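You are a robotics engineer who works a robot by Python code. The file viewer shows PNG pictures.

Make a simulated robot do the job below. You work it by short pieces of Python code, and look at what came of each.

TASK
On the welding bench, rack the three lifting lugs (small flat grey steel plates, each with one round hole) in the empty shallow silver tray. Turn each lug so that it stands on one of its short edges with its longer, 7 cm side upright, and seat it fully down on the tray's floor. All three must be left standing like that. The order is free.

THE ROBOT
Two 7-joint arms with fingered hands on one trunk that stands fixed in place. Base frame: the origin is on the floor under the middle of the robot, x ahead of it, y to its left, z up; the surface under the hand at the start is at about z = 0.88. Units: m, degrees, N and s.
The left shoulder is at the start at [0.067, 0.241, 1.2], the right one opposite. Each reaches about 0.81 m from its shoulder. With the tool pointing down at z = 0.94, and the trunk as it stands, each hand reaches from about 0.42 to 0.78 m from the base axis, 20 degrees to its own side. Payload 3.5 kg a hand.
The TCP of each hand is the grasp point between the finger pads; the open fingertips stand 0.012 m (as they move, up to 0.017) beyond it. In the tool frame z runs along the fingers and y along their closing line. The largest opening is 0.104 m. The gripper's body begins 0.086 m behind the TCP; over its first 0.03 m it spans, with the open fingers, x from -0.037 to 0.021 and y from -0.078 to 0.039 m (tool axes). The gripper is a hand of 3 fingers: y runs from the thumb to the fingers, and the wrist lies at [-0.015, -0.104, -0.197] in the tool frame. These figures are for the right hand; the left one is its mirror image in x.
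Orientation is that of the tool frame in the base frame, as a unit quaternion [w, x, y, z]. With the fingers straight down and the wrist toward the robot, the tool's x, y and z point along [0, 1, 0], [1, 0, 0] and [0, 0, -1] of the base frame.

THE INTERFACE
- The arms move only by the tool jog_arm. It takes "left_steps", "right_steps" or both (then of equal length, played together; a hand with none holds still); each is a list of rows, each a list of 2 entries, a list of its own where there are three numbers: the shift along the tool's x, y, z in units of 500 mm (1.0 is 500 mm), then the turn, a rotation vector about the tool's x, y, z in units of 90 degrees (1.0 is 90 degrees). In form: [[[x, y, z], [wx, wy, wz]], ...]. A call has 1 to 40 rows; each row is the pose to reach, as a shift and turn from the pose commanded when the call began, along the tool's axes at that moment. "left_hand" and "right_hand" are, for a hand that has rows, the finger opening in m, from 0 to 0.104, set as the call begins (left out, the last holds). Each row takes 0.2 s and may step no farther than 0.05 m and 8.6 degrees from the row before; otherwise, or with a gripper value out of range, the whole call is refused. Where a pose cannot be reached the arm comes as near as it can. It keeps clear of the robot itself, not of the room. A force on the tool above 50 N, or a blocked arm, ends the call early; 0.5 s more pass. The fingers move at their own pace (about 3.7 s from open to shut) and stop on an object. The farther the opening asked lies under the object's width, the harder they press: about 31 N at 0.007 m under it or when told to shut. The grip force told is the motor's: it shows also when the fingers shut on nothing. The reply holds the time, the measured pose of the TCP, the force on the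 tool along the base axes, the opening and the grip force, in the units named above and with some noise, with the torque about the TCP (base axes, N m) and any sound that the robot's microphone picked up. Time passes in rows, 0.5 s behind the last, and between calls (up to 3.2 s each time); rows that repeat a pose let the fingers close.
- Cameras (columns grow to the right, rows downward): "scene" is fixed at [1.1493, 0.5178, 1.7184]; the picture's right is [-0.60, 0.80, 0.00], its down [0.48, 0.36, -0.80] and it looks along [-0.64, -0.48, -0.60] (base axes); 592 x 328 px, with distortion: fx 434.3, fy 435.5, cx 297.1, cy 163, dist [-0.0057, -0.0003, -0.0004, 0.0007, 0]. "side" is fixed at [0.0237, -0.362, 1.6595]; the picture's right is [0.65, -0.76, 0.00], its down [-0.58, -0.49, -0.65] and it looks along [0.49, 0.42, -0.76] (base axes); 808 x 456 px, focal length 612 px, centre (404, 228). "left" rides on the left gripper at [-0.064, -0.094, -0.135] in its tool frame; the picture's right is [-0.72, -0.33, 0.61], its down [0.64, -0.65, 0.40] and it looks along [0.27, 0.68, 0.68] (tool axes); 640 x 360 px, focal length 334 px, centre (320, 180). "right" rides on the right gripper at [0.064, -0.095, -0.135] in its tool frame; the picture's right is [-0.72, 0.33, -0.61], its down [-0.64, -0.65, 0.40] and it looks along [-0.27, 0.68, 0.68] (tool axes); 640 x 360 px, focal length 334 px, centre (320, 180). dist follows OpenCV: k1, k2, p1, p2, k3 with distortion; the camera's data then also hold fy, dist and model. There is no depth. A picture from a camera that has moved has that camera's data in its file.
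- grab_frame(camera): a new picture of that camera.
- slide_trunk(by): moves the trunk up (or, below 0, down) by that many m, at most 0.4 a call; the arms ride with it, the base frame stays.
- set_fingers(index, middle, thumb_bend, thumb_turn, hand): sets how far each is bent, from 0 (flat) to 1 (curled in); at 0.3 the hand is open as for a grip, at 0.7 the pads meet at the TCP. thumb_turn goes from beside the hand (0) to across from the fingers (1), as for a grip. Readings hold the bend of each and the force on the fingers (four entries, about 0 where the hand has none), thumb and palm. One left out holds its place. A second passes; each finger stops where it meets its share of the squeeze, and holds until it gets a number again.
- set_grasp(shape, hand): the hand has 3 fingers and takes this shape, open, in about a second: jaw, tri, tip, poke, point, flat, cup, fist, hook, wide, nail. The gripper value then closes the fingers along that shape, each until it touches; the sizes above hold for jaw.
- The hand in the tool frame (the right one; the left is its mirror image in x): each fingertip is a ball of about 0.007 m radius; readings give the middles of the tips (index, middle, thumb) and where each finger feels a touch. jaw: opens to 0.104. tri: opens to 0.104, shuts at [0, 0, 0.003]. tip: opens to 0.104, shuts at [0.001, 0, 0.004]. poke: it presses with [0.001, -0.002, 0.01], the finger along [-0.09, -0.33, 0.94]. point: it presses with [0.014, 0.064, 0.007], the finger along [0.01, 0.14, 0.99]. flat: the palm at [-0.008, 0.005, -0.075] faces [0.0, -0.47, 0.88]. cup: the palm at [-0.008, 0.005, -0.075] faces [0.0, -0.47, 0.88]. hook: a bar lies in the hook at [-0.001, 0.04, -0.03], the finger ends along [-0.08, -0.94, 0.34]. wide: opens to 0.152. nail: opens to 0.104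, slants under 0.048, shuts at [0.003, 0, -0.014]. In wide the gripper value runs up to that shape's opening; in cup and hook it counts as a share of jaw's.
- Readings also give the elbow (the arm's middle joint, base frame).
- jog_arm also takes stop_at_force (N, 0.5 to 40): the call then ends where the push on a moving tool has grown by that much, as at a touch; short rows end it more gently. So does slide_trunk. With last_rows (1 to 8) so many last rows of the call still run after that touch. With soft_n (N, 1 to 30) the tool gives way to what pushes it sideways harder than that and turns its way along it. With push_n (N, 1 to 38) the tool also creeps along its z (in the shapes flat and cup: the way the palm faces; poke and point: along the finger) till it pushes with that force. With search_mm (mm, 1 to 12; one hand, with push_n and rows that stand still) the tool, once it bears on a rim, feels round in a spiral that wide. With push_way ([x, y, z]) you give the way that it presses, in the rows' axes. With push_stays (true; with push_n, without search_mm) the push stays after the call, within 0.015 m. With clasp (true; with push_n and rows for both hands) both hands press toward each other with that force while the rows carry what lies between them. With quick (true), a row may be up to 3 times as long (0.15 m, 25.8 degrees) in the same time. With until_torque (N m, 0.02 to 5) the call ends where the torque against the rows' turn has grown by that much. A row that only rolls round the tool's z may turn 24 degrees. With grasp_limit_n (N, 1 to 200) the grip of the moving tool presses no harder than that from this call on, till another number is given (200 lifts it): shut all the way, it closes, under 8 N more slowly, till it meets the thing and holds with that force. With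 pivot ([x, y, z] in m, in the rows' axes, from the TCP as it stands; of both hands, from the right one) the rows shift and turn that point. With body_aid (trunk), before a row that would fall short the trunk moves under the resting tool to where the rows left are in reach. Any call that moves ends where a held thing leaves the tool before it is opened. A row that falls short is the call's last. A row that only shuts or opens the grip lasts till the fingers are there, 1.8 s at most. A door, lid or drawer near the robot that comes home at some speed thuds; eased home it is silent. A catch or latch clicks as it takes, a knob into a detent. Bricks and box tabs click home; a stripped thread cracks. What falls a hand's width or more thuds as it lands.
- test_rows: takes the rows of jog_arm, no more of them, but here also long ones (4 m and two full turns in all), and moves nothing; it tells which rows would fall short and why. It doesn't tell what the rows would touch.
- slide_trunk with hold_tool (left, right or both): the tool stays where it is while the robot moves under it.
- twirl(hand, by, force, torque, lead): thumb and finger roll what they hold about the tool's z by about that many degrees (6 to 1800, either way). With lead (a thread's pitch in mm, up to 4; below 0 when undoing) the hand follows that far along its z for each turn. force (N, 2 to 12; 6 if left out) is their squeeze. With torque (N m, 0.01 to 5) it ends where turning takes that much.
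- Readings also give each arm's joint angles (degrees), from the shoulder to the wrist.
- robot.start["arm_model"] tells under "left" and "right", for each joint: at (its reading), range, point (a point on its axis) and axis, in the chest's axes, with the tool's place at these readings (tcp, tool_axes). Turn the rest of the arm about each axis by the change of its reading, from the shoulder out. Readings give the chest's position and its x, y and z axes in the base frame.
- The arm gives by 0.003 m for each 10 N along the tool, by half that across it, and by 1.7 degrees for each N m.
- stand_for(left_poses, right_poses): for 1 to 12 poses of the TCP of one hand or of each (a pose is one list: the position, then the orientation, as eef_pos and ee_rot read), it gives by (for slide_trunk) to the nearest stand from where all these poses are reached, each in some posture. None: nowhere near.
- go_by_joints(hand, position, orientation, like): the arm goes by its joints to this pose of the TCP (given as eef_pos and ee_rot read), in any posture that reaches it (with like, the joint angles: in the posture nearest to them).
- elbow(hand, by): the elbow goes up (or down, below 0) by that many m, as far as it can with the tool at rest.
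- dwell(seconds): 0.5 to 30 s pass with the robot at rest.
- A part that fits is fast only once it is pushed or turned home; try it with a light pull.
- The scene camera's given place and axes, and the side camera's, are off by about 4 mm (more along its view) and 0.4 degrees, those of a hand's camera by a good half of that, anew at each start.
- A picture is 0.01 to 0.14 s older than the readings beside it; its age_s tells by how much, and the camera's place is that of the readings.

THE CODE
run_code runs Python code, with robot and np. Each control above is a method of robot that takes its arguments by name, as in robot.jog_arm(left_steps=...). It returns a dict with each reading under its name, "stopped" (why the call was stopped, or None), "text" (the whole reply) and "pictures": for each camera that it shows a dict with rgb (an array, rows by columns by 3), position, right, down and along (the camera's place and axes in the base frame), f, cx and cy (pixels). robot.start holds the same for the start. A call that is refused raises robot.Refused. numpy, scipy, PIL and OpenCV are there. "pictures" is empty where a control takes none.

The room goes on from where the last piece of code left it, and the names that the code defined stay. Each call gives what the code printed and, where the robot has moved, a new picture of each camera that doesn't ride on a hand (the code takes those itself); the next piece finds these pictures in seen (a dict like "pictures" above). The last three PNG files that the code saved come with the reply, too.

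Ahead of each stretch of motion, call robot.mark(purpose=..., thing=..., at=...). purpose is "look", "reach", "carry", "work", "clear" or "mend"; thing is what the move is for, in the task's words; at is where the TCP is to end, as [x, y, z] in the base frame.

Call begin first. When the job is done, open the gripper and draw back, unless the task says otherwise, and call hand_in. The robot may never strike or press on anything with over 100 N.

Request:
begin()

```text
The code runs in /workdir/runs/start0.
clock: 0.0
left_eef_pos: [0.5303, 0.1472, 1.1772]
left_ee_rot: [0.0, 0.707, 0.708, 0.0]
left_ft_force: [-0.1, 0.4, -0.2]
left_ft_torque: [0.02, 0.02, -0.03]
left_finger_gap: 0.1037
left_gripper_force: 0.0
left_shape: jaw
left_bend: [0.3, 0.3, 0.3, 0.97]
left_finger forces: [0.1, 0.1, 0.0, 0.0, 0.0, 0.1]
left_fingertips: [[-0.0058, 0.0577, 0.0027], [0.0112, 0.0594, 0.0044], [0.0, -0.0589, 0.0016]]
left_joint angles: [90.9, 25.9, -45.3, 102.8, 53.5, -115.2, 52.7]
left_elbow: [0.3462, 0.3544, 1.188]
right_eef_pos: [0.4707, -0.336, 1.1605]
right_ee_rot: [0.0, 0.708, 0.707, 0.0]
right_ft_force: [-0.5, 0.2, 0.0]
right_ft_torque: [-0.03, 0.0, 0.01]
right_finger_gap: 0.1037
right_gripper_force: 0.1
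right_shape: jaw
right_bend: [0.3, 0.3, 0.3, 0.97]
right_finger forces: [0.1, 0.0, 0.1, 0.0, 0.1, 0.0]
right_fingertips: [[0.0058, 0.0577, 0.0029], [-0.0116, 0.0595, 0.0038], [-0.0007, -0.0589, 0.0026]]
right_joint angles: [78.6, 62.7, -32.3, 115.9, -108.4, 103.8, -141.2]
right_elbow: [0.2198, -0.5004, 1.1731]
trunk travel left (down, up): [-0.297, 0.457]
chest position: [0.0463, 0.0008, 1.2022]
chest axes: [[0.9915, 0.0, -0.13], [0.0, 1.0, 0.0], [0.13, 0.0, 0.9915]]
at 0 s; pictures: scene, side
```

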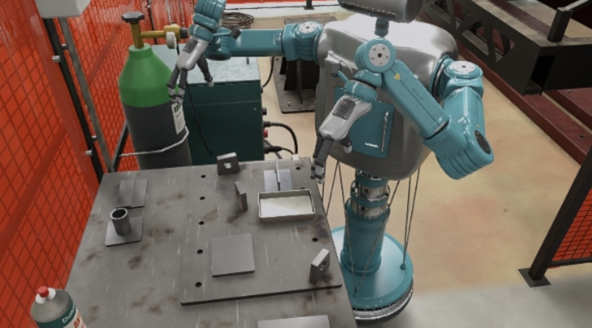

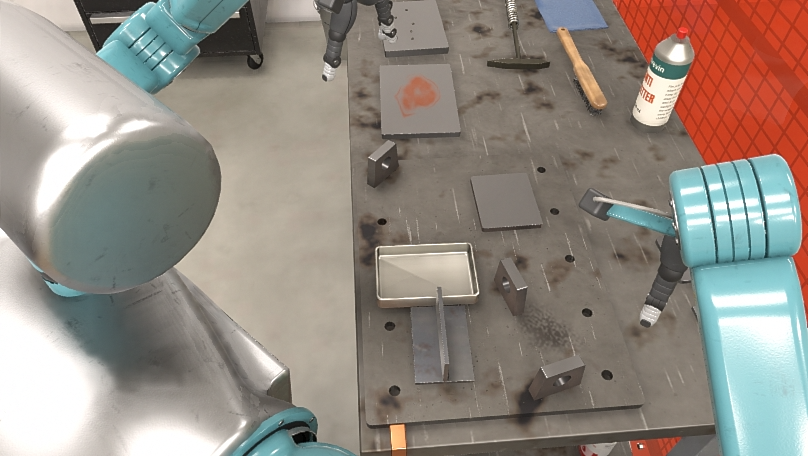

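```python
from PIL import Image
import cv2, json
print(robot.start.keys())
P = robot.start['pictures']
for k,v in P.items():
    print(k, {a:(b if a!='rgb' else b.shape) for a,b in v.items()})
print(robot.start['arm_model'])
def up(pic, box, s, name):
    im = Image.fromarray(pic['rgb'] if isinstance(pic,dict) else pic).crop(box)
    im = im.resize((im.width*s, im.height*s), Image.BICUBIC); im.save(name)
up(P['side'], (340,120,640,440), 4, 'a.png')
L=robot.grab_frame(camera='left'); R=robot.grab_frame(camera='right')
print(L['text'])
Image.fromarray(np.vstack([L['pictures']['left']['rgb'],R['pictures']['right']['rgb']])).save('b.png')
up(P['scene'], (170,130,370,320), 6, 'c.png')
```

```text
dict_keys(['stopped', 'text', 'clock', 'left_eef_pos', 'left_ee_rot', 'left_ft_force', 'left_ft_torque', 'left_finger_gap', 'left_gripper_force', 'left_shape', 'left_bend', 'left_finger forces', 'left_fingertips', 'left_joint angles', 'left_elbow', 'right_eef_pos', 'right_ee_rot', 'right_ft_force', 'right_ft_torque', 'right_finger_gap', 'right_gripper_force', 'right_shape', 'right_bend', 'right_finger forces', 'right_fingertips', 'right_joint angles', 'right_elbow', 'trunk travel left (down, up)', 'chest position', 'chest axes', 'pictures', 'arm_model'])
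scene {'position': array([1.1493, 0.5178, 1.7184]), 'right': array([-0.5998,  0.8001,  0.    ]), 'down': array([ 0.4805,  0.3603, -0.7996]), 'along': array([-0.6397, -0.4796, -0.6006]), 'f': 434.3, 'cx': 297.1, 'cy': 163.0, 'fy': 435.5, 'dist': array([-0.0057, -0.0003, -0.0004,  0.0007,  0.    ]), 'model': 'radial', 'age_s': 0.104, 'rgb': (328, 592, 3)}
right {'position': array([ 0.3765, -0.2718,  1.2946]), 'right': array([ 0.3267, -0.7192,  0.6132]), 'down': array([-0.6526, -0.6409, -0.4041]), 'along': array([ 0.6837, -0.2682, -0.6788]), 'f': 333.8, 'cx': 320.0, 'cy': 180.0, 'age_s': 0.1, 'rgb': (360, 640, 3)}
left {'position': array([0.4356, 0.0831, 1.3137]), 'right': array([-0.3268, -0.7186, -0.6138]), 'down': array([-0.6523,  0.6415, -0.4038]), 'along': array([ 0.684 ,  0.2685, -0.6783]), 'f': 333.8, 'cx': 320.0, 'cy': 180.0, 'age_s': 0.111, 'rgb': (360, 640, 3)}
side {'position': array([ 0.0237, -0.362 ,  1.6595]), 'right': array([ 0.6493, -0.7605,  0.    ]), 'down': array([-0.5781, -0.4935, -0.6498]), 'along': array([ 0.4942,  0.4219, -0.7601]), 'f': 612.5, 'cx': 404.0, 'cy': 228.0, 'age_s': 0.113, 'rgb': (456, 808, 3)}
{'left': {'at': [90.9, 25.95, -45.32, 102.78, 53.46, -115.17, 52.74], 'range': [[-66.0, 170.0], [-23.0, 147.0], [-147.0, 147.0], [2.0, 144.0], [-164.0, 164.0], [-115.0, 115.0], [-172.0, 172.0]], 'point': [[0.02, 0.1735, 0.0], [0.02, 0.2405, 0.0], [0.1013, 0.2801, 0.0013], [0.2998, 0.3541, 0.0246], [0.3352, 0.2981, 0.0907], [0.353, 0.1618, 0.2208], [0.3915, 0.1618, 0.1816]], 'axis': [[0.0, -1.0, 0.0], [-0.0157, 0.0, 0.9999], [-0.8991, -0.4376, -0.0141], [0.3188, -0.6323, -0.7061], [-0.0937, 0.7203, -0.6873], [-0.5679, -0.6057, -0.5573], [-0.7003, -0.0003, 0.7139]], 'slides': [False, False, False, False, False, False, False], 'tcp': [0.4821, 0.1467, 0.0388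], 'tool_axes': [[-0.0005, 1.0, -0.0001], [0.9916, 0.0005, 0.1296], [0.1296, 0.0, -0.9916]]}, 'right': {'at': [78.64, 62.69, -32.34, 115.92, -108.36, 103.82, -141.16], 'range': [[-66.0, 170.0], [-23.0, 147.0], [-147.0, 147.0], [2.0, 144.0], [-164.0, 164.0], [-115.0, 115.0], [-172.0, 172.0]], 'point': [[0.02, -0.1735, 0.0], [0.02, -0.2405, 0.0], [0.0607, -0.3209, -0.0082], [0.1738, -0.5015, -0.0061], [0.2265, -0.4671, 0.0631], [0.297, -0.3517, 0.1957], [0.3355, -0.3517, 0.1565]], 'axis': [[0.0, -1.0, 0.0], [-0.197, 0.0, -0.9804], [0.4498, -0.8886, -0.0904], [-0.6306, -0.3876, 0.6724], [0.3722, 0.6092, 0.7003], [-0.4477, 0.7787, -0.4395], [0.7006, 0.0, -0.7135]], 'slides': [False, False, False, False, False, False, False], 'tcp': [0.4262, -0.3366, 0.0137], 'tool_axes': [[-0.0002, 1.0, -0.0001], [0.9915, 0.0002, 0.1301], [0.1301, -0.0001, -0.9915]]}}
taken
at 0 s; pictures: a.png, b.png, c.png
```

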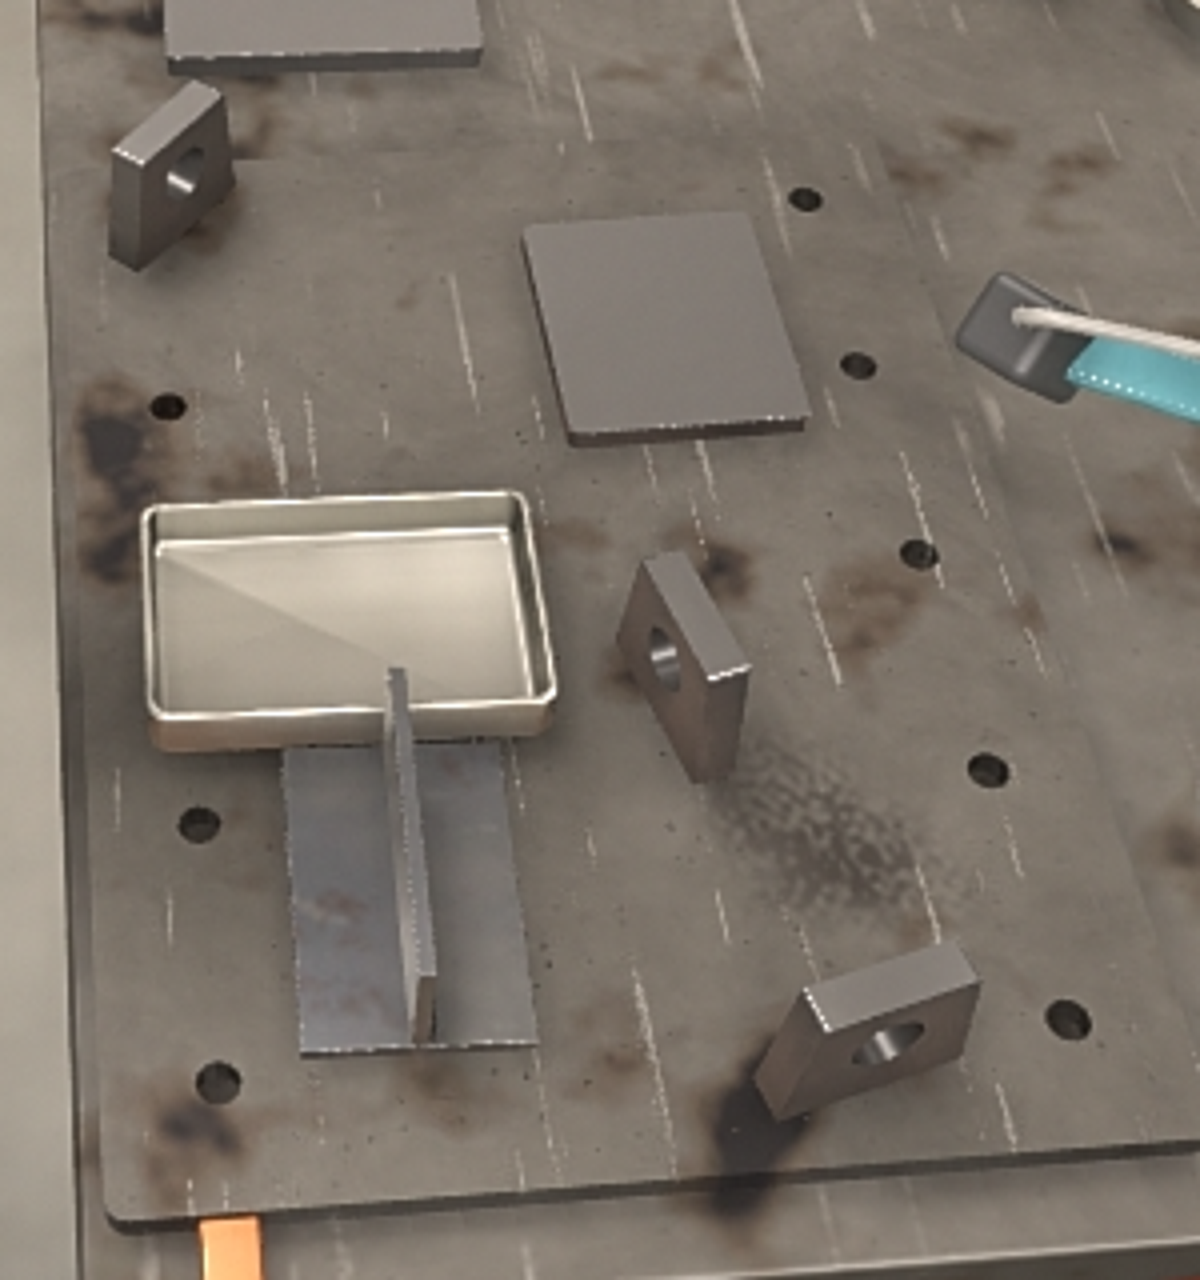

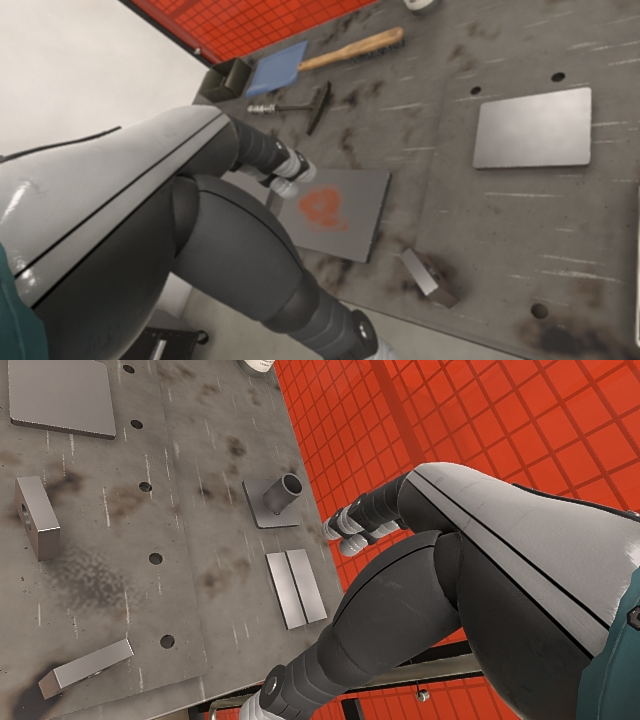

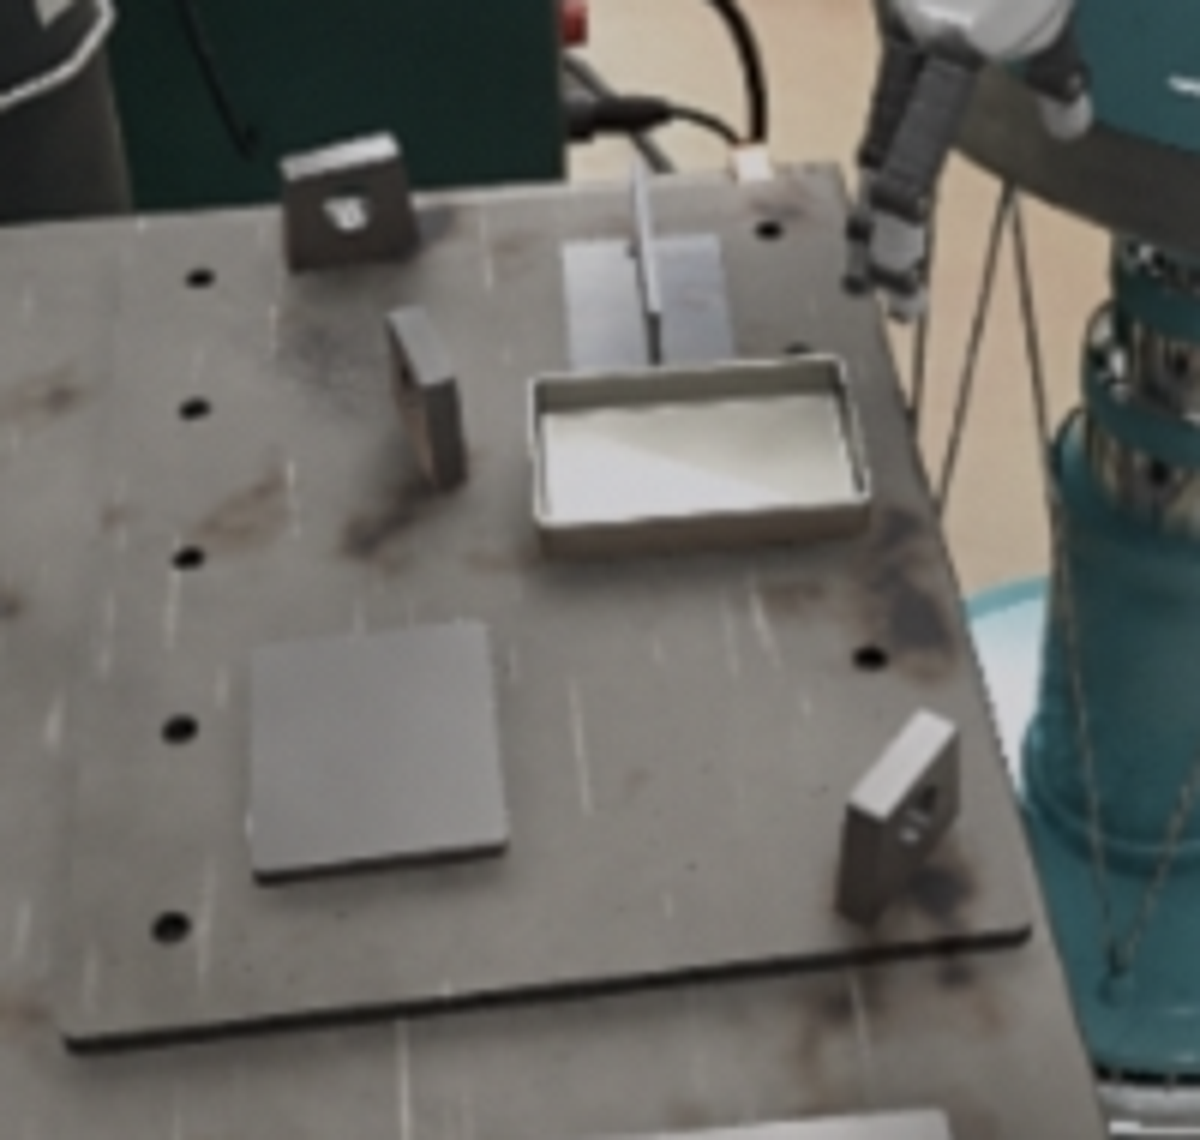

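```python
from scipy.spatial.transform import Rotation as Rot, Slerp
from scipy.optimize import least_squares
def avg(cam,n=6):
    ps=[robot.grab_frame(camera=cam)['pictures'][cam] for _ in range(n)]
    p=dict(ps[-1]); p['rgb']=np.mean([q['rgb'].astype(float) for q in ps],0).round().astype(np.uint8)
    for k in ['position','right','down','along']:
        p[k]=np.mean([q[k] for q in ps],0)
    return p
C0={c:avg(c) for c in ['scene','side','left','right']}
def proj(p,X):
    X=np.atleast_2d(X); d=X-p['position']
    x=d@p['right']/(d@p['along']); y=d@p['down']/(d@p['along'])
    if 'dist' in p:
        k1,k2,p1,p2,k3=p['dist']; r2=x*x+y*y; k=1+k1*r2+k2*r2**2+k3*r2**3
        x,y=x*k+2*p1*x*y+p2*(r2+2*x*x), y*k+p1*(r2+2*y*y)+2*p2*x*y
    return np.stack([p['f']*x+p['cx'],p.get('fy',p['f'])*y+p['cy']],1)
def ray(p,uv):
    x=(uv[0]-p['cx'])/p['f']; y=(uv[1]-p['cy'])/p.get('fy',p['f'])
    if 'dist' in p:
        K=np.array([[p['f'],0,p['cx']],[0,p['fy'],p['cy']],[0,0,1.]])
        x,y=cv2.undistortPoints(np.array([[uv]],float),K,np.array(p['dist'],float))[0,0]
    d=p['along']+x*p['right']+y*p['down']; return d/np.linalg.norm(d)
def onz(p,uv,z):
    d=ray(p,uv); return p['position']+d*(z-p['position'][2])/d[2]
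def tri(obs):
    A=np.zeros((3,3));b=np.zeros(3)
    for p,uv in obs:
        d=ray(p,uv);M=np.eye(3)-np.outer(d,d);A+=M;b+=M@p['position']
    X=np.linalg.solve(A,b)
    return X,[ (proj(p,X)[0]-uv).round(1) for p,uv in obs]
from PIL import ImageDraw
def zoom(p,c,h,s,gain=1.0,grid=True):
    box=(int(c[0]-h),int(c[1]-h),int(c[0]+h),int(c[1]+h))
    im=Image.fromarray(np.clip(p['rgb']*gain,0,255).astype(np.uint8)).crop(box); im=im.resize((im.width*s,im.height*s),Image.BICUBIC)
    d=ImageDraw.Draw(im)
    if grid:
        for x in range(box[0],box[2]):
            if x%10==0: d.line([((x-box[0])*s,0),((x-box[0])*s,8)],fill='yellow'); d.text(((x-box[0])*s+2,8),str(x),fill='yellow')
        for y in range(box[1],box[3]):
            if y%10==0: d.line([(0,(y-box[1])*s),(8,(y-box[1])*s)],fill='yellow'); d.text((10,(y-box[1])*s-4),str(y),fill='yellow')
    return im,box
def sheet(ims,cols,name):
    w=max(i.width for i in ims);h=max(i.height for i in ims);rows=(len(ims)+cols-1)//cols
    S=Image.new('RGB',(w*cols,h*rows))
    for k,i in enumerate(ims): S.paste(i,((k%cols)*w,(k//cols)*h))
    S.save(name)
def dark(p,uv,r=7):
    g=p['rgb'].astype(float).mean(2); x0,y0=int(round(uv[0])),int(round(uv[1]))
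    w=g[y0-r:y0+r+1,x0-r:x0+r+1]; bg=np.median(np.r_[w[0],w[-1],w[:,0],w[:,-1]]); lo=w.min()
    m=np.clip((bg*0.85-w)/(bg*0.85-lo)*1.5,0,1)
    yy,xx=np.mgrid[y0-r:y0+r+1,x0-r:x0+r+1]
    return np.array([(m*xx).sum()/m.sum()+.5,(m*yy).sum()/m.sum()+.5])
sa=lambda x,y:(340+x/4,120+y/4)
sc=lambda x,y:(170+x/6,130+y/6)
H={'h1':{'side':sa(805,199),'scene':sc(171,927),'left':(476,91)},
'h2':{'side':sa(857,366),'scene':sc(180,729),'left':(558,77),'right':(128,9)},
'h3':{'side':sa(918,554),'scene':sc(188,557),'right':(145,127)},
'h4':{'side':sa(988,770),'scene':sc(194,408),'right':(155,199)},
'h5':{'side':sa(1068,1019),'scene':sc(200,277),'right':(167,282)},
'g2':{'side':sa(168,406),'scene':sc(870,657),'left':(539,311)},
'g5':{'side':sa(218,1083),'scene':sc(769,230)},
}
for k,o in H.items():
    X,e=tri([(C0[c],dark(C0[c],o[c])) for c in ['side','scene']])
    print(k,X.round(4),e,'L',proj(C0['left'],X).round(1),'R',proj(C0['right'],X).round(1))
Image.fromarray(C0['left']['rgb']).resize((1280,720),Image.BICUBIC).save('a.png')
Image.fromarray(C0['right']['rgb']).resize((1280,720),Image.BICUBIC).save('b.png')
```

```text
h1 [ 0.7817 -0.0384  0.8987] [array([ 0.9, -0.1]), array([0.7, 0.1])] L [[477.4  86.4]] R [[127.8   4.5]]
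h2 [ 0.711  -0.1089  0.8986] [array([ 1. , -0.1]), array([0.7, 0.1])] L [[561.6  72.1]] R [[135.6  60.4]]
h3 [ 0.6396 -0.1793  0.8991] [array([ 1. , -0.1]), array([0.6, 0.1])] L [[678.6  52.4]] R [[144.2 123.9]]
h4 [ 0.5697 -0.2503  0.8987] [array([ 1.3, -0.2]), array([0.6, 0.2])] L [[849.9  22.6]] R [[155.2 197. ]]
h5 [ 0.4993 -0.3208  0.8986] [array([ 1.4, -0.1]), array([0.6, 0.2])] L [[1127.5  -24.9]] R [[167.2 281.5]]
g2 [0.5009 0.0958 0.9003] [array([-0.3, -0. ]), array([-0.2,  0.1])] L [[546.8 314.6]] R [[-291.6  -26.9]]
g5 [ 0.293  -0.1166  0.8979] [array([1.3, 0.1]), array([0.5, 0. ])] L [[1455.7  518.7]] R [[-427.9  405.6]]
at 0 s; pictures: a.png, b.png
```

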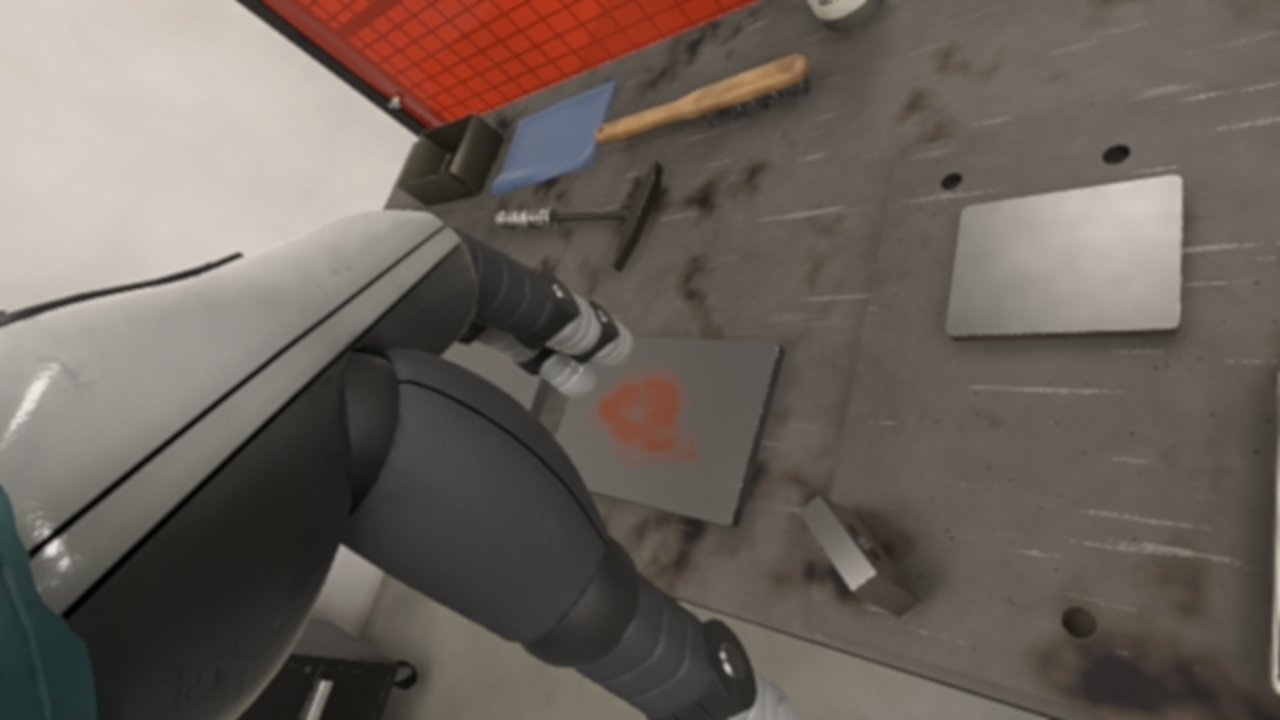

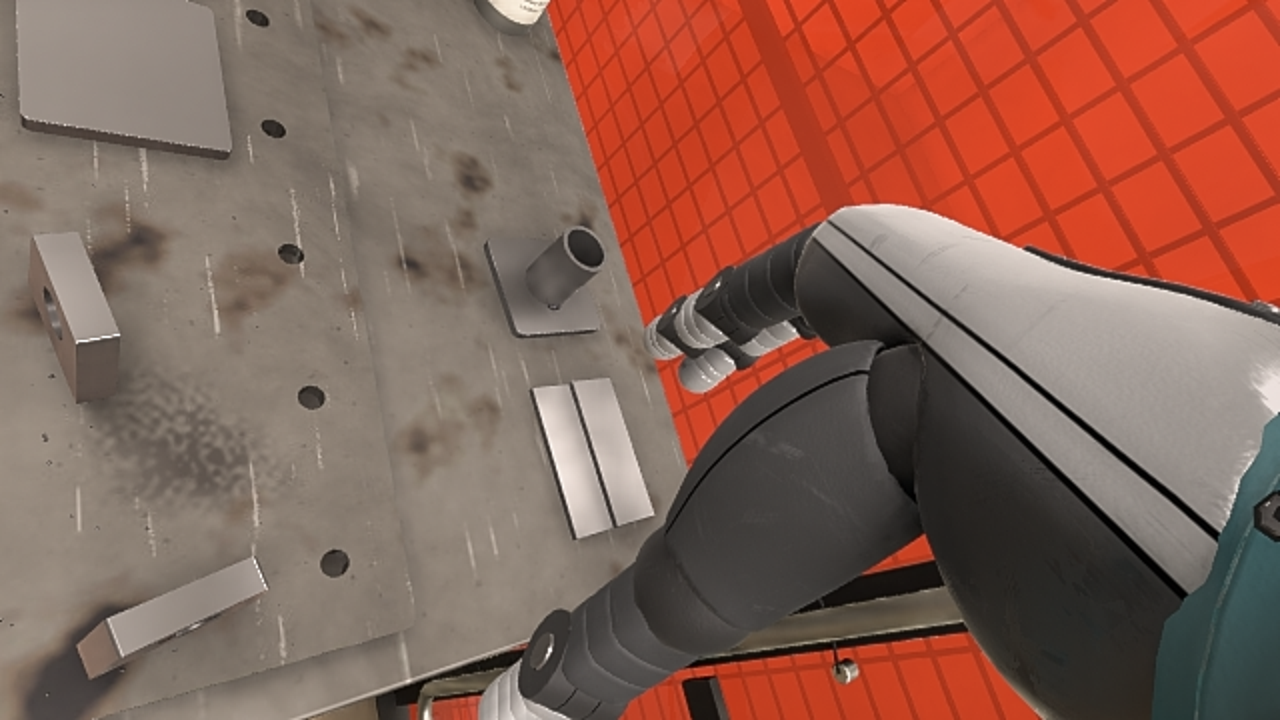

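```python
H['h1']['right']=(128.5,9);H['h2']['right']=(136.5,64.5)
ims=[]
for cam,c,h in [('side',(382,164),30),('scene',(319,266),22),('left',(430,278),36),('side',(511,286),36),('scene',(241,196),22),('right',(40,158),48),('side',(557,378),36),('scene',(228,164),22),('right',(87,308),54)]:
    im,b=zoom(C0[cam],c,h,int(round(440/2/h)),1.3); ims.append(im); print(cam,b,int(round(440/2/h)))
sheet(ims[:3],3,'a.png');sheet(ims[3:6],3,'b.png');sheet(ims[6:],3,'c.png')
```

```text
side (352, 134, 412, 194) 7
scene (297, 244, 341, 288) 10
left (394, 242, 466, 314) 6
side (475, 250, 547, 322) 6
scene (219, 174, 263, 218) 10
right (-8, 110, 88, 206) 5
side (521, 342, 593, 414) 6
scene (206, 142, 250, 186) 10
right (33, 254, 141, 362) 4
at 0 s; pictures: a.png, b.png, c.png
```

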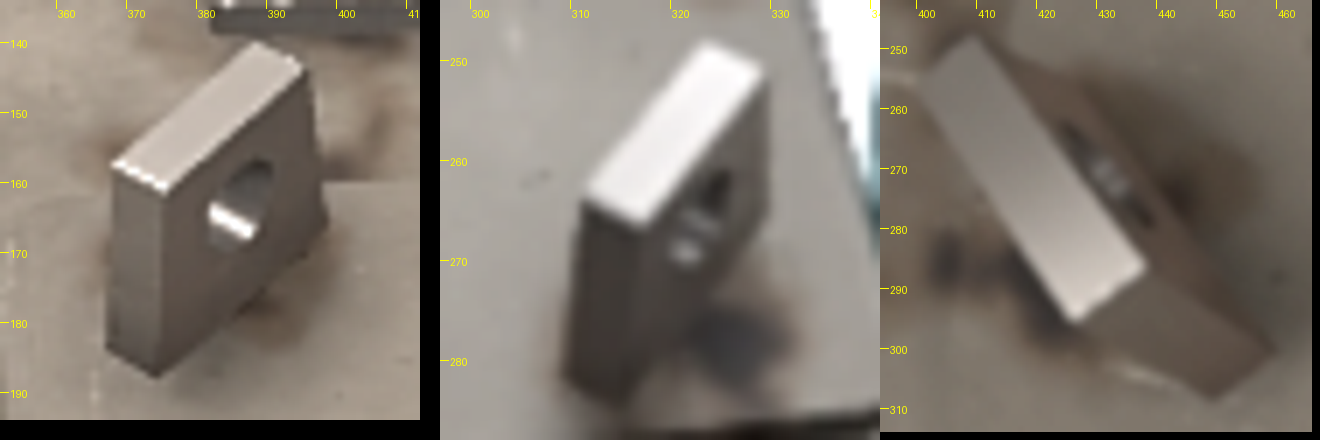

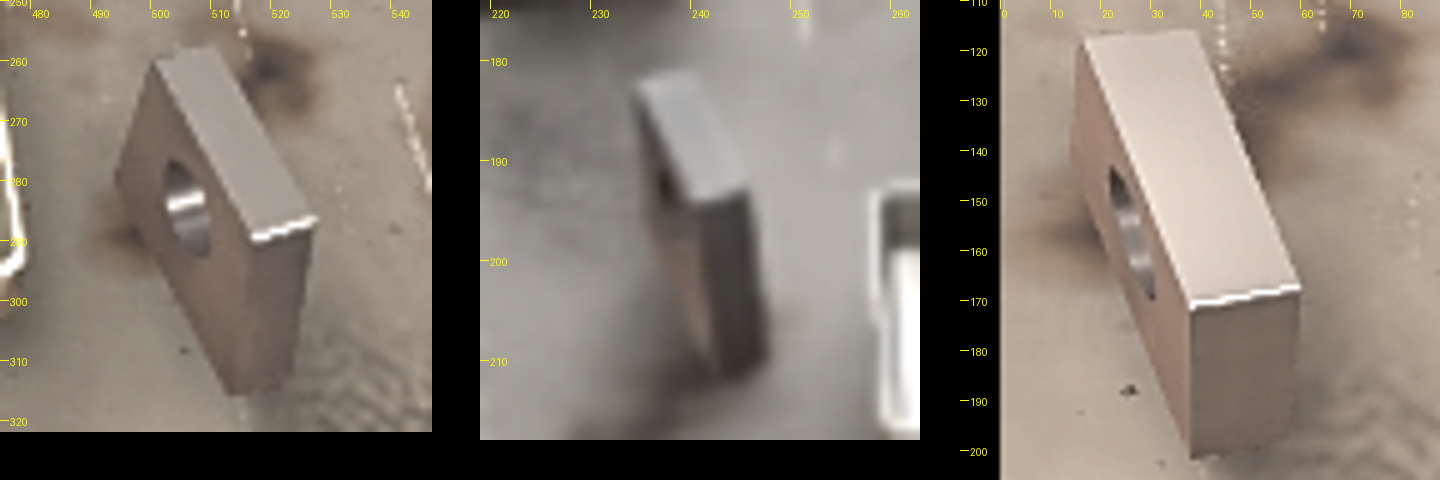

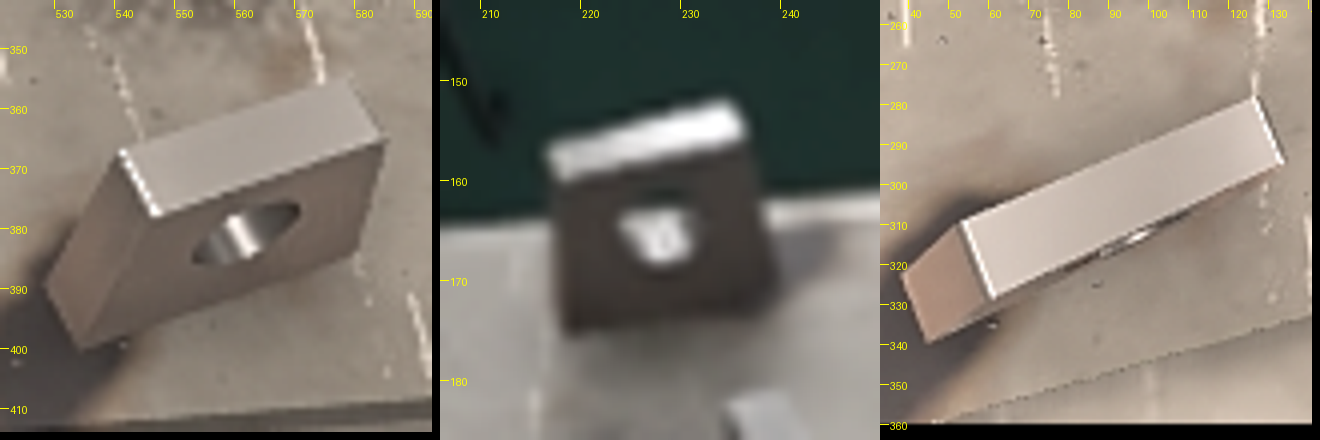

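```python
def z2(b,s,off=0): return lambda x,y:(b[0]+(x-off)/s,b[1]+y/s)
As=z2((352,134),7);Ac=z2((297,244),10,440);Al=z2((394,242),6,880)
Bs=z2((475,250),6);Bc=z2((219,174),10,480);Br=z2((-8,110),5,960)
Cs=z2((521,342),6);Cc=z2((206,142),10,440);Cr=z2((33,254),4,880)
# corner key: (u along long axis, away from robot +; v left +; top)
OB={'A':{'side':{(-1,1,1):As(110,163),(-1,-1,1):As(164,192),(1,-1,1):As(306,66),(1,1,1):As(256,40),(-1,1,0):As(104,349),(-1,-1,0):As(156,380),(1,-1,0):As(331,222)},
 'scene':{(1,-1,1):Ac(583,196),(1,1,1):Ac(643,226),(-1,1,1):Ac(767,68),(-1,-1,1):Ac(706,38),(1,-1,0):Ac(560,380),(1,1,0):Ac(622,412)},
 'left':{(-1,1,1):Al(1073,323),(-1,-1,1):Al(1148,267),(1,-1,1):Al(974,32),(1,1,1):Al(915,85),(-1,1,0):Al(1212,404),(-1,-1,0):Al(1281,352)}},
'B':{'side':{(-1,1,1):Bs(253,240),(-1,-1,1):Bs(317,219),(1,-1,1):Bs(211,45),(1,1,1):Bs(152,62),(-1,1,0):Bs(230,399),(1,1,0):Bs(113,183)},
 'scene':{(1,-1,1):Bc(694,203),(1,1,1):Bc(750,189),(-1,1,1):Bc(690,68),(-1,-1,1):Bc(635,82),(1,1,0):Bc(770,362)},
 'right':{(-1,1,1):Br(1190,307),(-1,-1,1):Br(1301,288),(1,-1,1):Br(1194,29),(1,1,1):Br(1082,37),(-1,1,0):Br(1191,460),(-1,-1,0):Br(1293,442)}},
'C':{'side':{(-1,1,1):Cs(120,150),(-1,-1,1):Cs(157,217),(1,-1,1):Cs(387,138),(1,1,1):Cs(345,77),(-1,1,0):Cs(44,286),(-1,-1,0):Cs(81,352),(1,-1,0):Cs(355,254)},
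 'scene':{(1,-1,1):Cc(545,146),(1,1,1):Cc(558,183),(-1,1,1):Cc(748,136),(-1,-1,1):Cc(731,98),(1,1,0):Cc(563,340)},
 'right':{(-1,1,1):Cr(962,222),(-1,-1,1):Cr(993,299),(1,-1,1):Cr(1285,162),(1,1,1):Cr(1255,96),(-1,1,0):Cr(900,274),(-1,-1,0):Cr(927,344)}}}
for n,o in OB.items():
    ks=set(k for c in o for k in o[c])
    for k in sorted(ks):
        ob=[(C0[c],o[c][k]) for c in o if k in o[c]]
        if len(ob)>1: X,e=tri(ob); print(n,k,X.round(4),e)
HO={k:{c:dark(C0[c],uv,9 if c in('left','right') and uv[1]>10 else 7) for c,uv in o.items()} for k,o in H.items()}
cams=['scene','side','left','right']
def adj(p,d):
    q=dict(p);R=Rot.from_rotvec(d[3:]).as_matrix();q['position']=p['position']+d[:3]
    for k in['right','down','along']:q[k]=R@p[k]
    return q
def corner(pose,sh,z0,k):
    x,y,a=pose;Lb,Lt,Hh,T=sh
    u=k[0]*(Lt if k[2] else Lb)/2;v=k[1]*T/2
    return np.array([x+u*np.cos(a)-v*np.sin(a),y+u*np.sin(a)+v*np.cos(a),z0+Hh*k[2]])
hk=list(HO)
def unpack(x): return {c:adj(C0[c],x[6*i:6*i+6]) for i,c in enumerate(cams)},x[24],x[25:29],{n:x[29+3*i:32+3*i] for i,n in enumerate('ABC')},{k:x[38+2*i:40+2*i] for i,k in enumerate(hk)}
def res(x):
    Cm,z0,sh,ps,hs=unpack(x);r=[]
    for i,c in enumerate(cams):
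        s=1 if i<2 else .6
        r+=list(x[6*i:6*i+3]/(.003*s))+list(x[6*i+3:6*i+6]/(np.radians(.3)*s))
    for k,o in HO.items():
        for c,uv in o.items(): r+=list((proj(Cm[c],[*hs[k],z0])[0]-uv)/.3)
    for n,o in OB.items():
        for c in o:
            for k,uv in o[c].items(): r+=list((proj(Cm[c],corner(ps[n],sh,z0,k))[0]-uv)/.5)
    return np.array(r)
x0=np.r_[np.zeros(24),.895,.07,.06,.05,.015,.56,.17,0.1,.53,-.15,1.0,.45,-.28,-.5,np.concatenate([onz(C0['side'],HO[k]['side'],.895)[:2] for k in hk])]
S=least_squares(res,x0,loss='soft_l1');Cm,z0,sh,ps,hs=unpack(S.x)
sd=np.sqrt(np.diag(np.linalg.inv(S.jac.T@S.jac)))
print(S.x[:24].reshape(4,6).round(4));print(z0,sh,{n:(p[:2].round(4),np.degrees(p[2]).round(1)) for n,p in ps.items()},hs);print(sd[24:38].round(4));print(np.abs(S.fun[24:]).max(),S.fun[24:].std())
```

```text
A (-1, -1, 0) [0.5548 0.159  0.8973] [array([ 0.1, -0. ]), array([-0. ,  0.1])]
A (-1, -1, 1) [0.5612 0.1574 0.9573] [array([ 0.9, -0. ]), array([1.3, 0.1]), array([ 0.7, -1.2])]
A (-1, 1, 0) [0.5536 0.1755 0.8982] [array([0., 0.]), array([-0., -0.])]
A (-1, 1, 1) [0.5604 0.1739 0.9574] [array([ 1. , -0.1]), array([1.3, 0.1]), array([ 0.9, -1.2])]
A (1, -1, 0) [0.6242 0.16   0.8999] [array([0.8, 0.1]), array([0.6, 0. ])]
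A (1, -1, 1) [0.6162 0.161  0.957 ] [array([0.6, 0.3]), array([1.2, 0. ]), array([ 0.1, -1.4])]
A (1, 1, 1) [0.615  0.1765 0.957 ] [array([0.5, 0.4]), array([ 1.2, -0. ]), array([-0. , -1.7])]
B (-1, -1, 1) [ 0.5114 -0.1758  0.9562] [array([1.7, 1.2]), array([0.2, 0.1]), array([-2.2, -2. ])]
B (-1, 1, 0) [ 0.4968 -0.1715  0.8918] [array([1.4, 1.1]), array([-2.4, -1.7])]
B (-1, 1, 1) [ 0.4976 -0.1678  0.9559] [array([2. , 0.9]), array([0.3, 0.1]), array([-2.8, -1.7])]
B (1, -1, 1) [ 0.5386 -0.1287  0.9555] [array([2. , 1.3]), array([0.2, 0.1]), array([-3.3, -2.5])]
B (1, 1, 0) [ 0.5285 -0.1136  0.8989] [array([ 1.4, -0.1]), array([0.7, 0.1])]
B (1, 1, 1) [ 0.5253 -0.1206  0.9553] [array([2. , 1.2]), array([0.2, 0.2]), array([-3.5, -2.5])]
C (-1, -1, 0) [ 0.4057 -0.2653  0.8929] [array([1.1, 0.4]), array([-1.9, -0.4])]
C (-1, -1, 1) [ 0.4095 -0.2697  0.9601] [array([ 1.9, -0.6]), array([0.1, 0.3]), array([-3.7,  1.7])]
C (-1, 1, 0) [ 0.414  -0.2507  0.8922] [array([1.3, 0.6]), array([-2.3, -0.6])]
C (-1, 1, 1) [ 0.4182 -0.2555  0.9576] [array([ 1.7, -0. ]), array([-0.1,  0.1]), array([-3.8,  0.6])]
C (1, -1, 1) [ 0.4573 -0.2972  0.9582] [array([ 2.1, -0.1]), array([0.9, 0.2]), array([-0. , -0.1])]
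C (1, 1, 1) [ 0.4657 -0.2833  0.9558] [array([ 2.4, -0. ]), array([1. , 0.2]), array([-0.1, -0.3])]
[[ 0.002   0.0035 -0.0015  0.0021 -0.0045 -0.0001]
 [ 0.0007 -0.0004 -0.0039 -0.0036  0.001  -0.0005]
 [-0.0003 -0.0026  0.0003 -0.0013  0.0016 -0.0006]
 [-0.0006  0.0009  0.0013 -0.0022  0.0021  0.0001]]
0.8880927629080936 [0.06967883 0.05487255 0.05868643 0.01640862] {'A': (array([0.5909, 0.1677]), np.float64(3.0)), 'B': (array([ 0.5208, -0.1474]), np.float64(59.6)), 'C': (array([ 0.4394, -0.2771]), np.float64(-30.1))} {'h1': array([ 0.78521399, -0.03884021]), 'h2': array([ 0.71418744, -0.10988112]), 'h3': array([ 0.64306228, -0.18028369]), 'h4': array([ 0.57252296, -0.25147169]), 'h5': array([ 0.50153542, -0.32247392]), 'g2': array([0.50711543, 0.0973327 ]), 'g5': array([ 0.29383567, -0.11701034])}
[0.0026 0.0006 0.0003 0.0005 0.0002 0.0016 0.0023 0.0079 0.0015 0.0018
 0.0058 0.0014 0.0018 0.006 ]
5.391278908827152 0.8421697518724169
at 0 s; pictures: none, as the robot has not moved
```

```python
im,b=zoom(C0['side'],(432,312),80,7,1.0); im.save('a.png'); print(b)
im,b=zoom(C0['scene'],(286,190),40,14,1.0); im.save('b.png'); print(b)
r=S.fun[24:];i=0
for k,o in HO.items():
    for c in o: print(k,c,(r[i:i+2]*.3).round(2)); i+=2
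for n,o in OB.items():
    for c in o:
        for k in o[c]: print(n,c,k,(r[i:i+2]*.5).round(1)); i+=2
```

```text
(352, 232, 512, 392)
(246, 150, 326, 230)
h1 side [-0.03 -0.06]
h1 scene [ 0.11 -0.  ]
h1 left [0.02 0.03]
h1 right [0.1 0. ]
h2 side [0.11 0.01]
h2 scene [ 0.03 -0.07]
h2 left [-0.06 -0.  ]
h2 right [-0.06  0.03]
h3 side [-0.04 -0.05]
h3 scene [-0.14  0.19]
h3 right [-0.05  0.13]
h4 side [-0.03 -0.14]
h4 scene [ 0.06 -0.  ]
h4 right [0.05 0.1 ]
h5 side [-0.06 -0.09]
h5 scene [ 0.06 -0.16]
h5 right [0.08 0.03]
g2 side [-0.03 -1.15]
g2 scene [-1.62  1.4 ]
g2 left [0.16 0.14]
g5 side [ 0.01 -0.08]
g5 scene [ 0.01 -0.64]
A side (-1, 1, 1) [ 0.4 -0. ]
A side (-1, -1, 1) [ 0.2 -0.1]
A side (1, -1, 1) [0.1 0.4]
A side (1, 1, 1) [-0.2  0.3]
A side (-1, 1, 0) [-0.   0.4]
A side (-1, -1, 0) [-0.2  0.1]
A side (1, -1, 0) [-0.6  0.5]
A scene (1, -1, 1) [-0.  -0.3]
A scene (1, 1, 1) [ 0.2 -0. ]
A scene (-1, 1, 1) [0.3 0.1]
A scene (-1, -1, 1) [0.3 0.1]
A scene (1, -1, 0) [0.1 0.1]
A scene (1, 1, 0) [-0.1  0.1]
A left (-1, 1, 1) [ 0.2 -0.4]
A left (-1, -1, 1) [-0.5 -0.2]
A left (1, -1, 1) [0.3 0.1]
A left (1, 1, 1) [-0.3 -0.1]
A left (-1, 1, 0) [ 0.2 -0.3]
A left (-1, -1, 0) [-0.3  0.3]
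B side (-1, 1, 1) [-0. -0.]
B side (-1, -1, 1) [-0.1  0.3]
B side (1, -1, 1) [0.6 0. ]
B side (1, 1, 1) [0.2 0.1]
B side (-1, 1, 0) [0.3 0.3]
B side (1, 1, 0) [-0.1 -0.5]
B scene (1, -1, 1) [-0.3 -0.1]
B scene (1, 1, 1) [-0.1 -0.3]
B scene (-1, 1, 1) [-0.  -0.2]
B scene (-1, -1, 1) [-0.2 -0.1]
B scene (1, 1, 0) [0.3 0.2]
B right (-1, 1, 1) [-0.1 -0.1]
B right (-1, -1, 1) [ 0.2 -0.3]
B right (1, -1, 1) [ 0.1 -0.1]
B right (1, 1, 1) [-0.4  0.1]
B right (-1, 1, 0) [0.  0.5]
B right (-1, -1, 0) [-0.4 -0.5]
C side (-1, 1, 1) [-0.1  0.3]
C side (-1, -1, 1) [-0.2  0.3]
C side (1, -1, 1) [-0.1  0.4]
C side (1, 1, 1) [ 0.4 -0.3]
C side (-1, 1, 0) [ 0.1 -0. ]
C side (-1, -1, 0) [-0.4 -0.1]
C side (1, -1, 0) [0.1 0.1]
C scene (1, -1, 1) [0.5 0.3]
C scene (1, 1, 1) [ 0.7 -0.4]
C scene (-1, 1, 1) [-0.5  0. ]
C scene (-1, -1, 1) [-0.4  0.9]
C scene (1, 1, 0) [-0.1  0. ]
C right (-1, 1, 1) [-0.4 -0.1]
C right (-1, -1, 1) [-0.4  0. ]
C right (1, -1, 1) [ 0.  -0.1]
C right (1, 1, 1) [ 0.4 -0.3]
C right (-1, 1, 0) [0.3 0.3]
C right (-1, -1, 0) [0.3 0. ]
at 0 s; pictures: a.png, b.png
```

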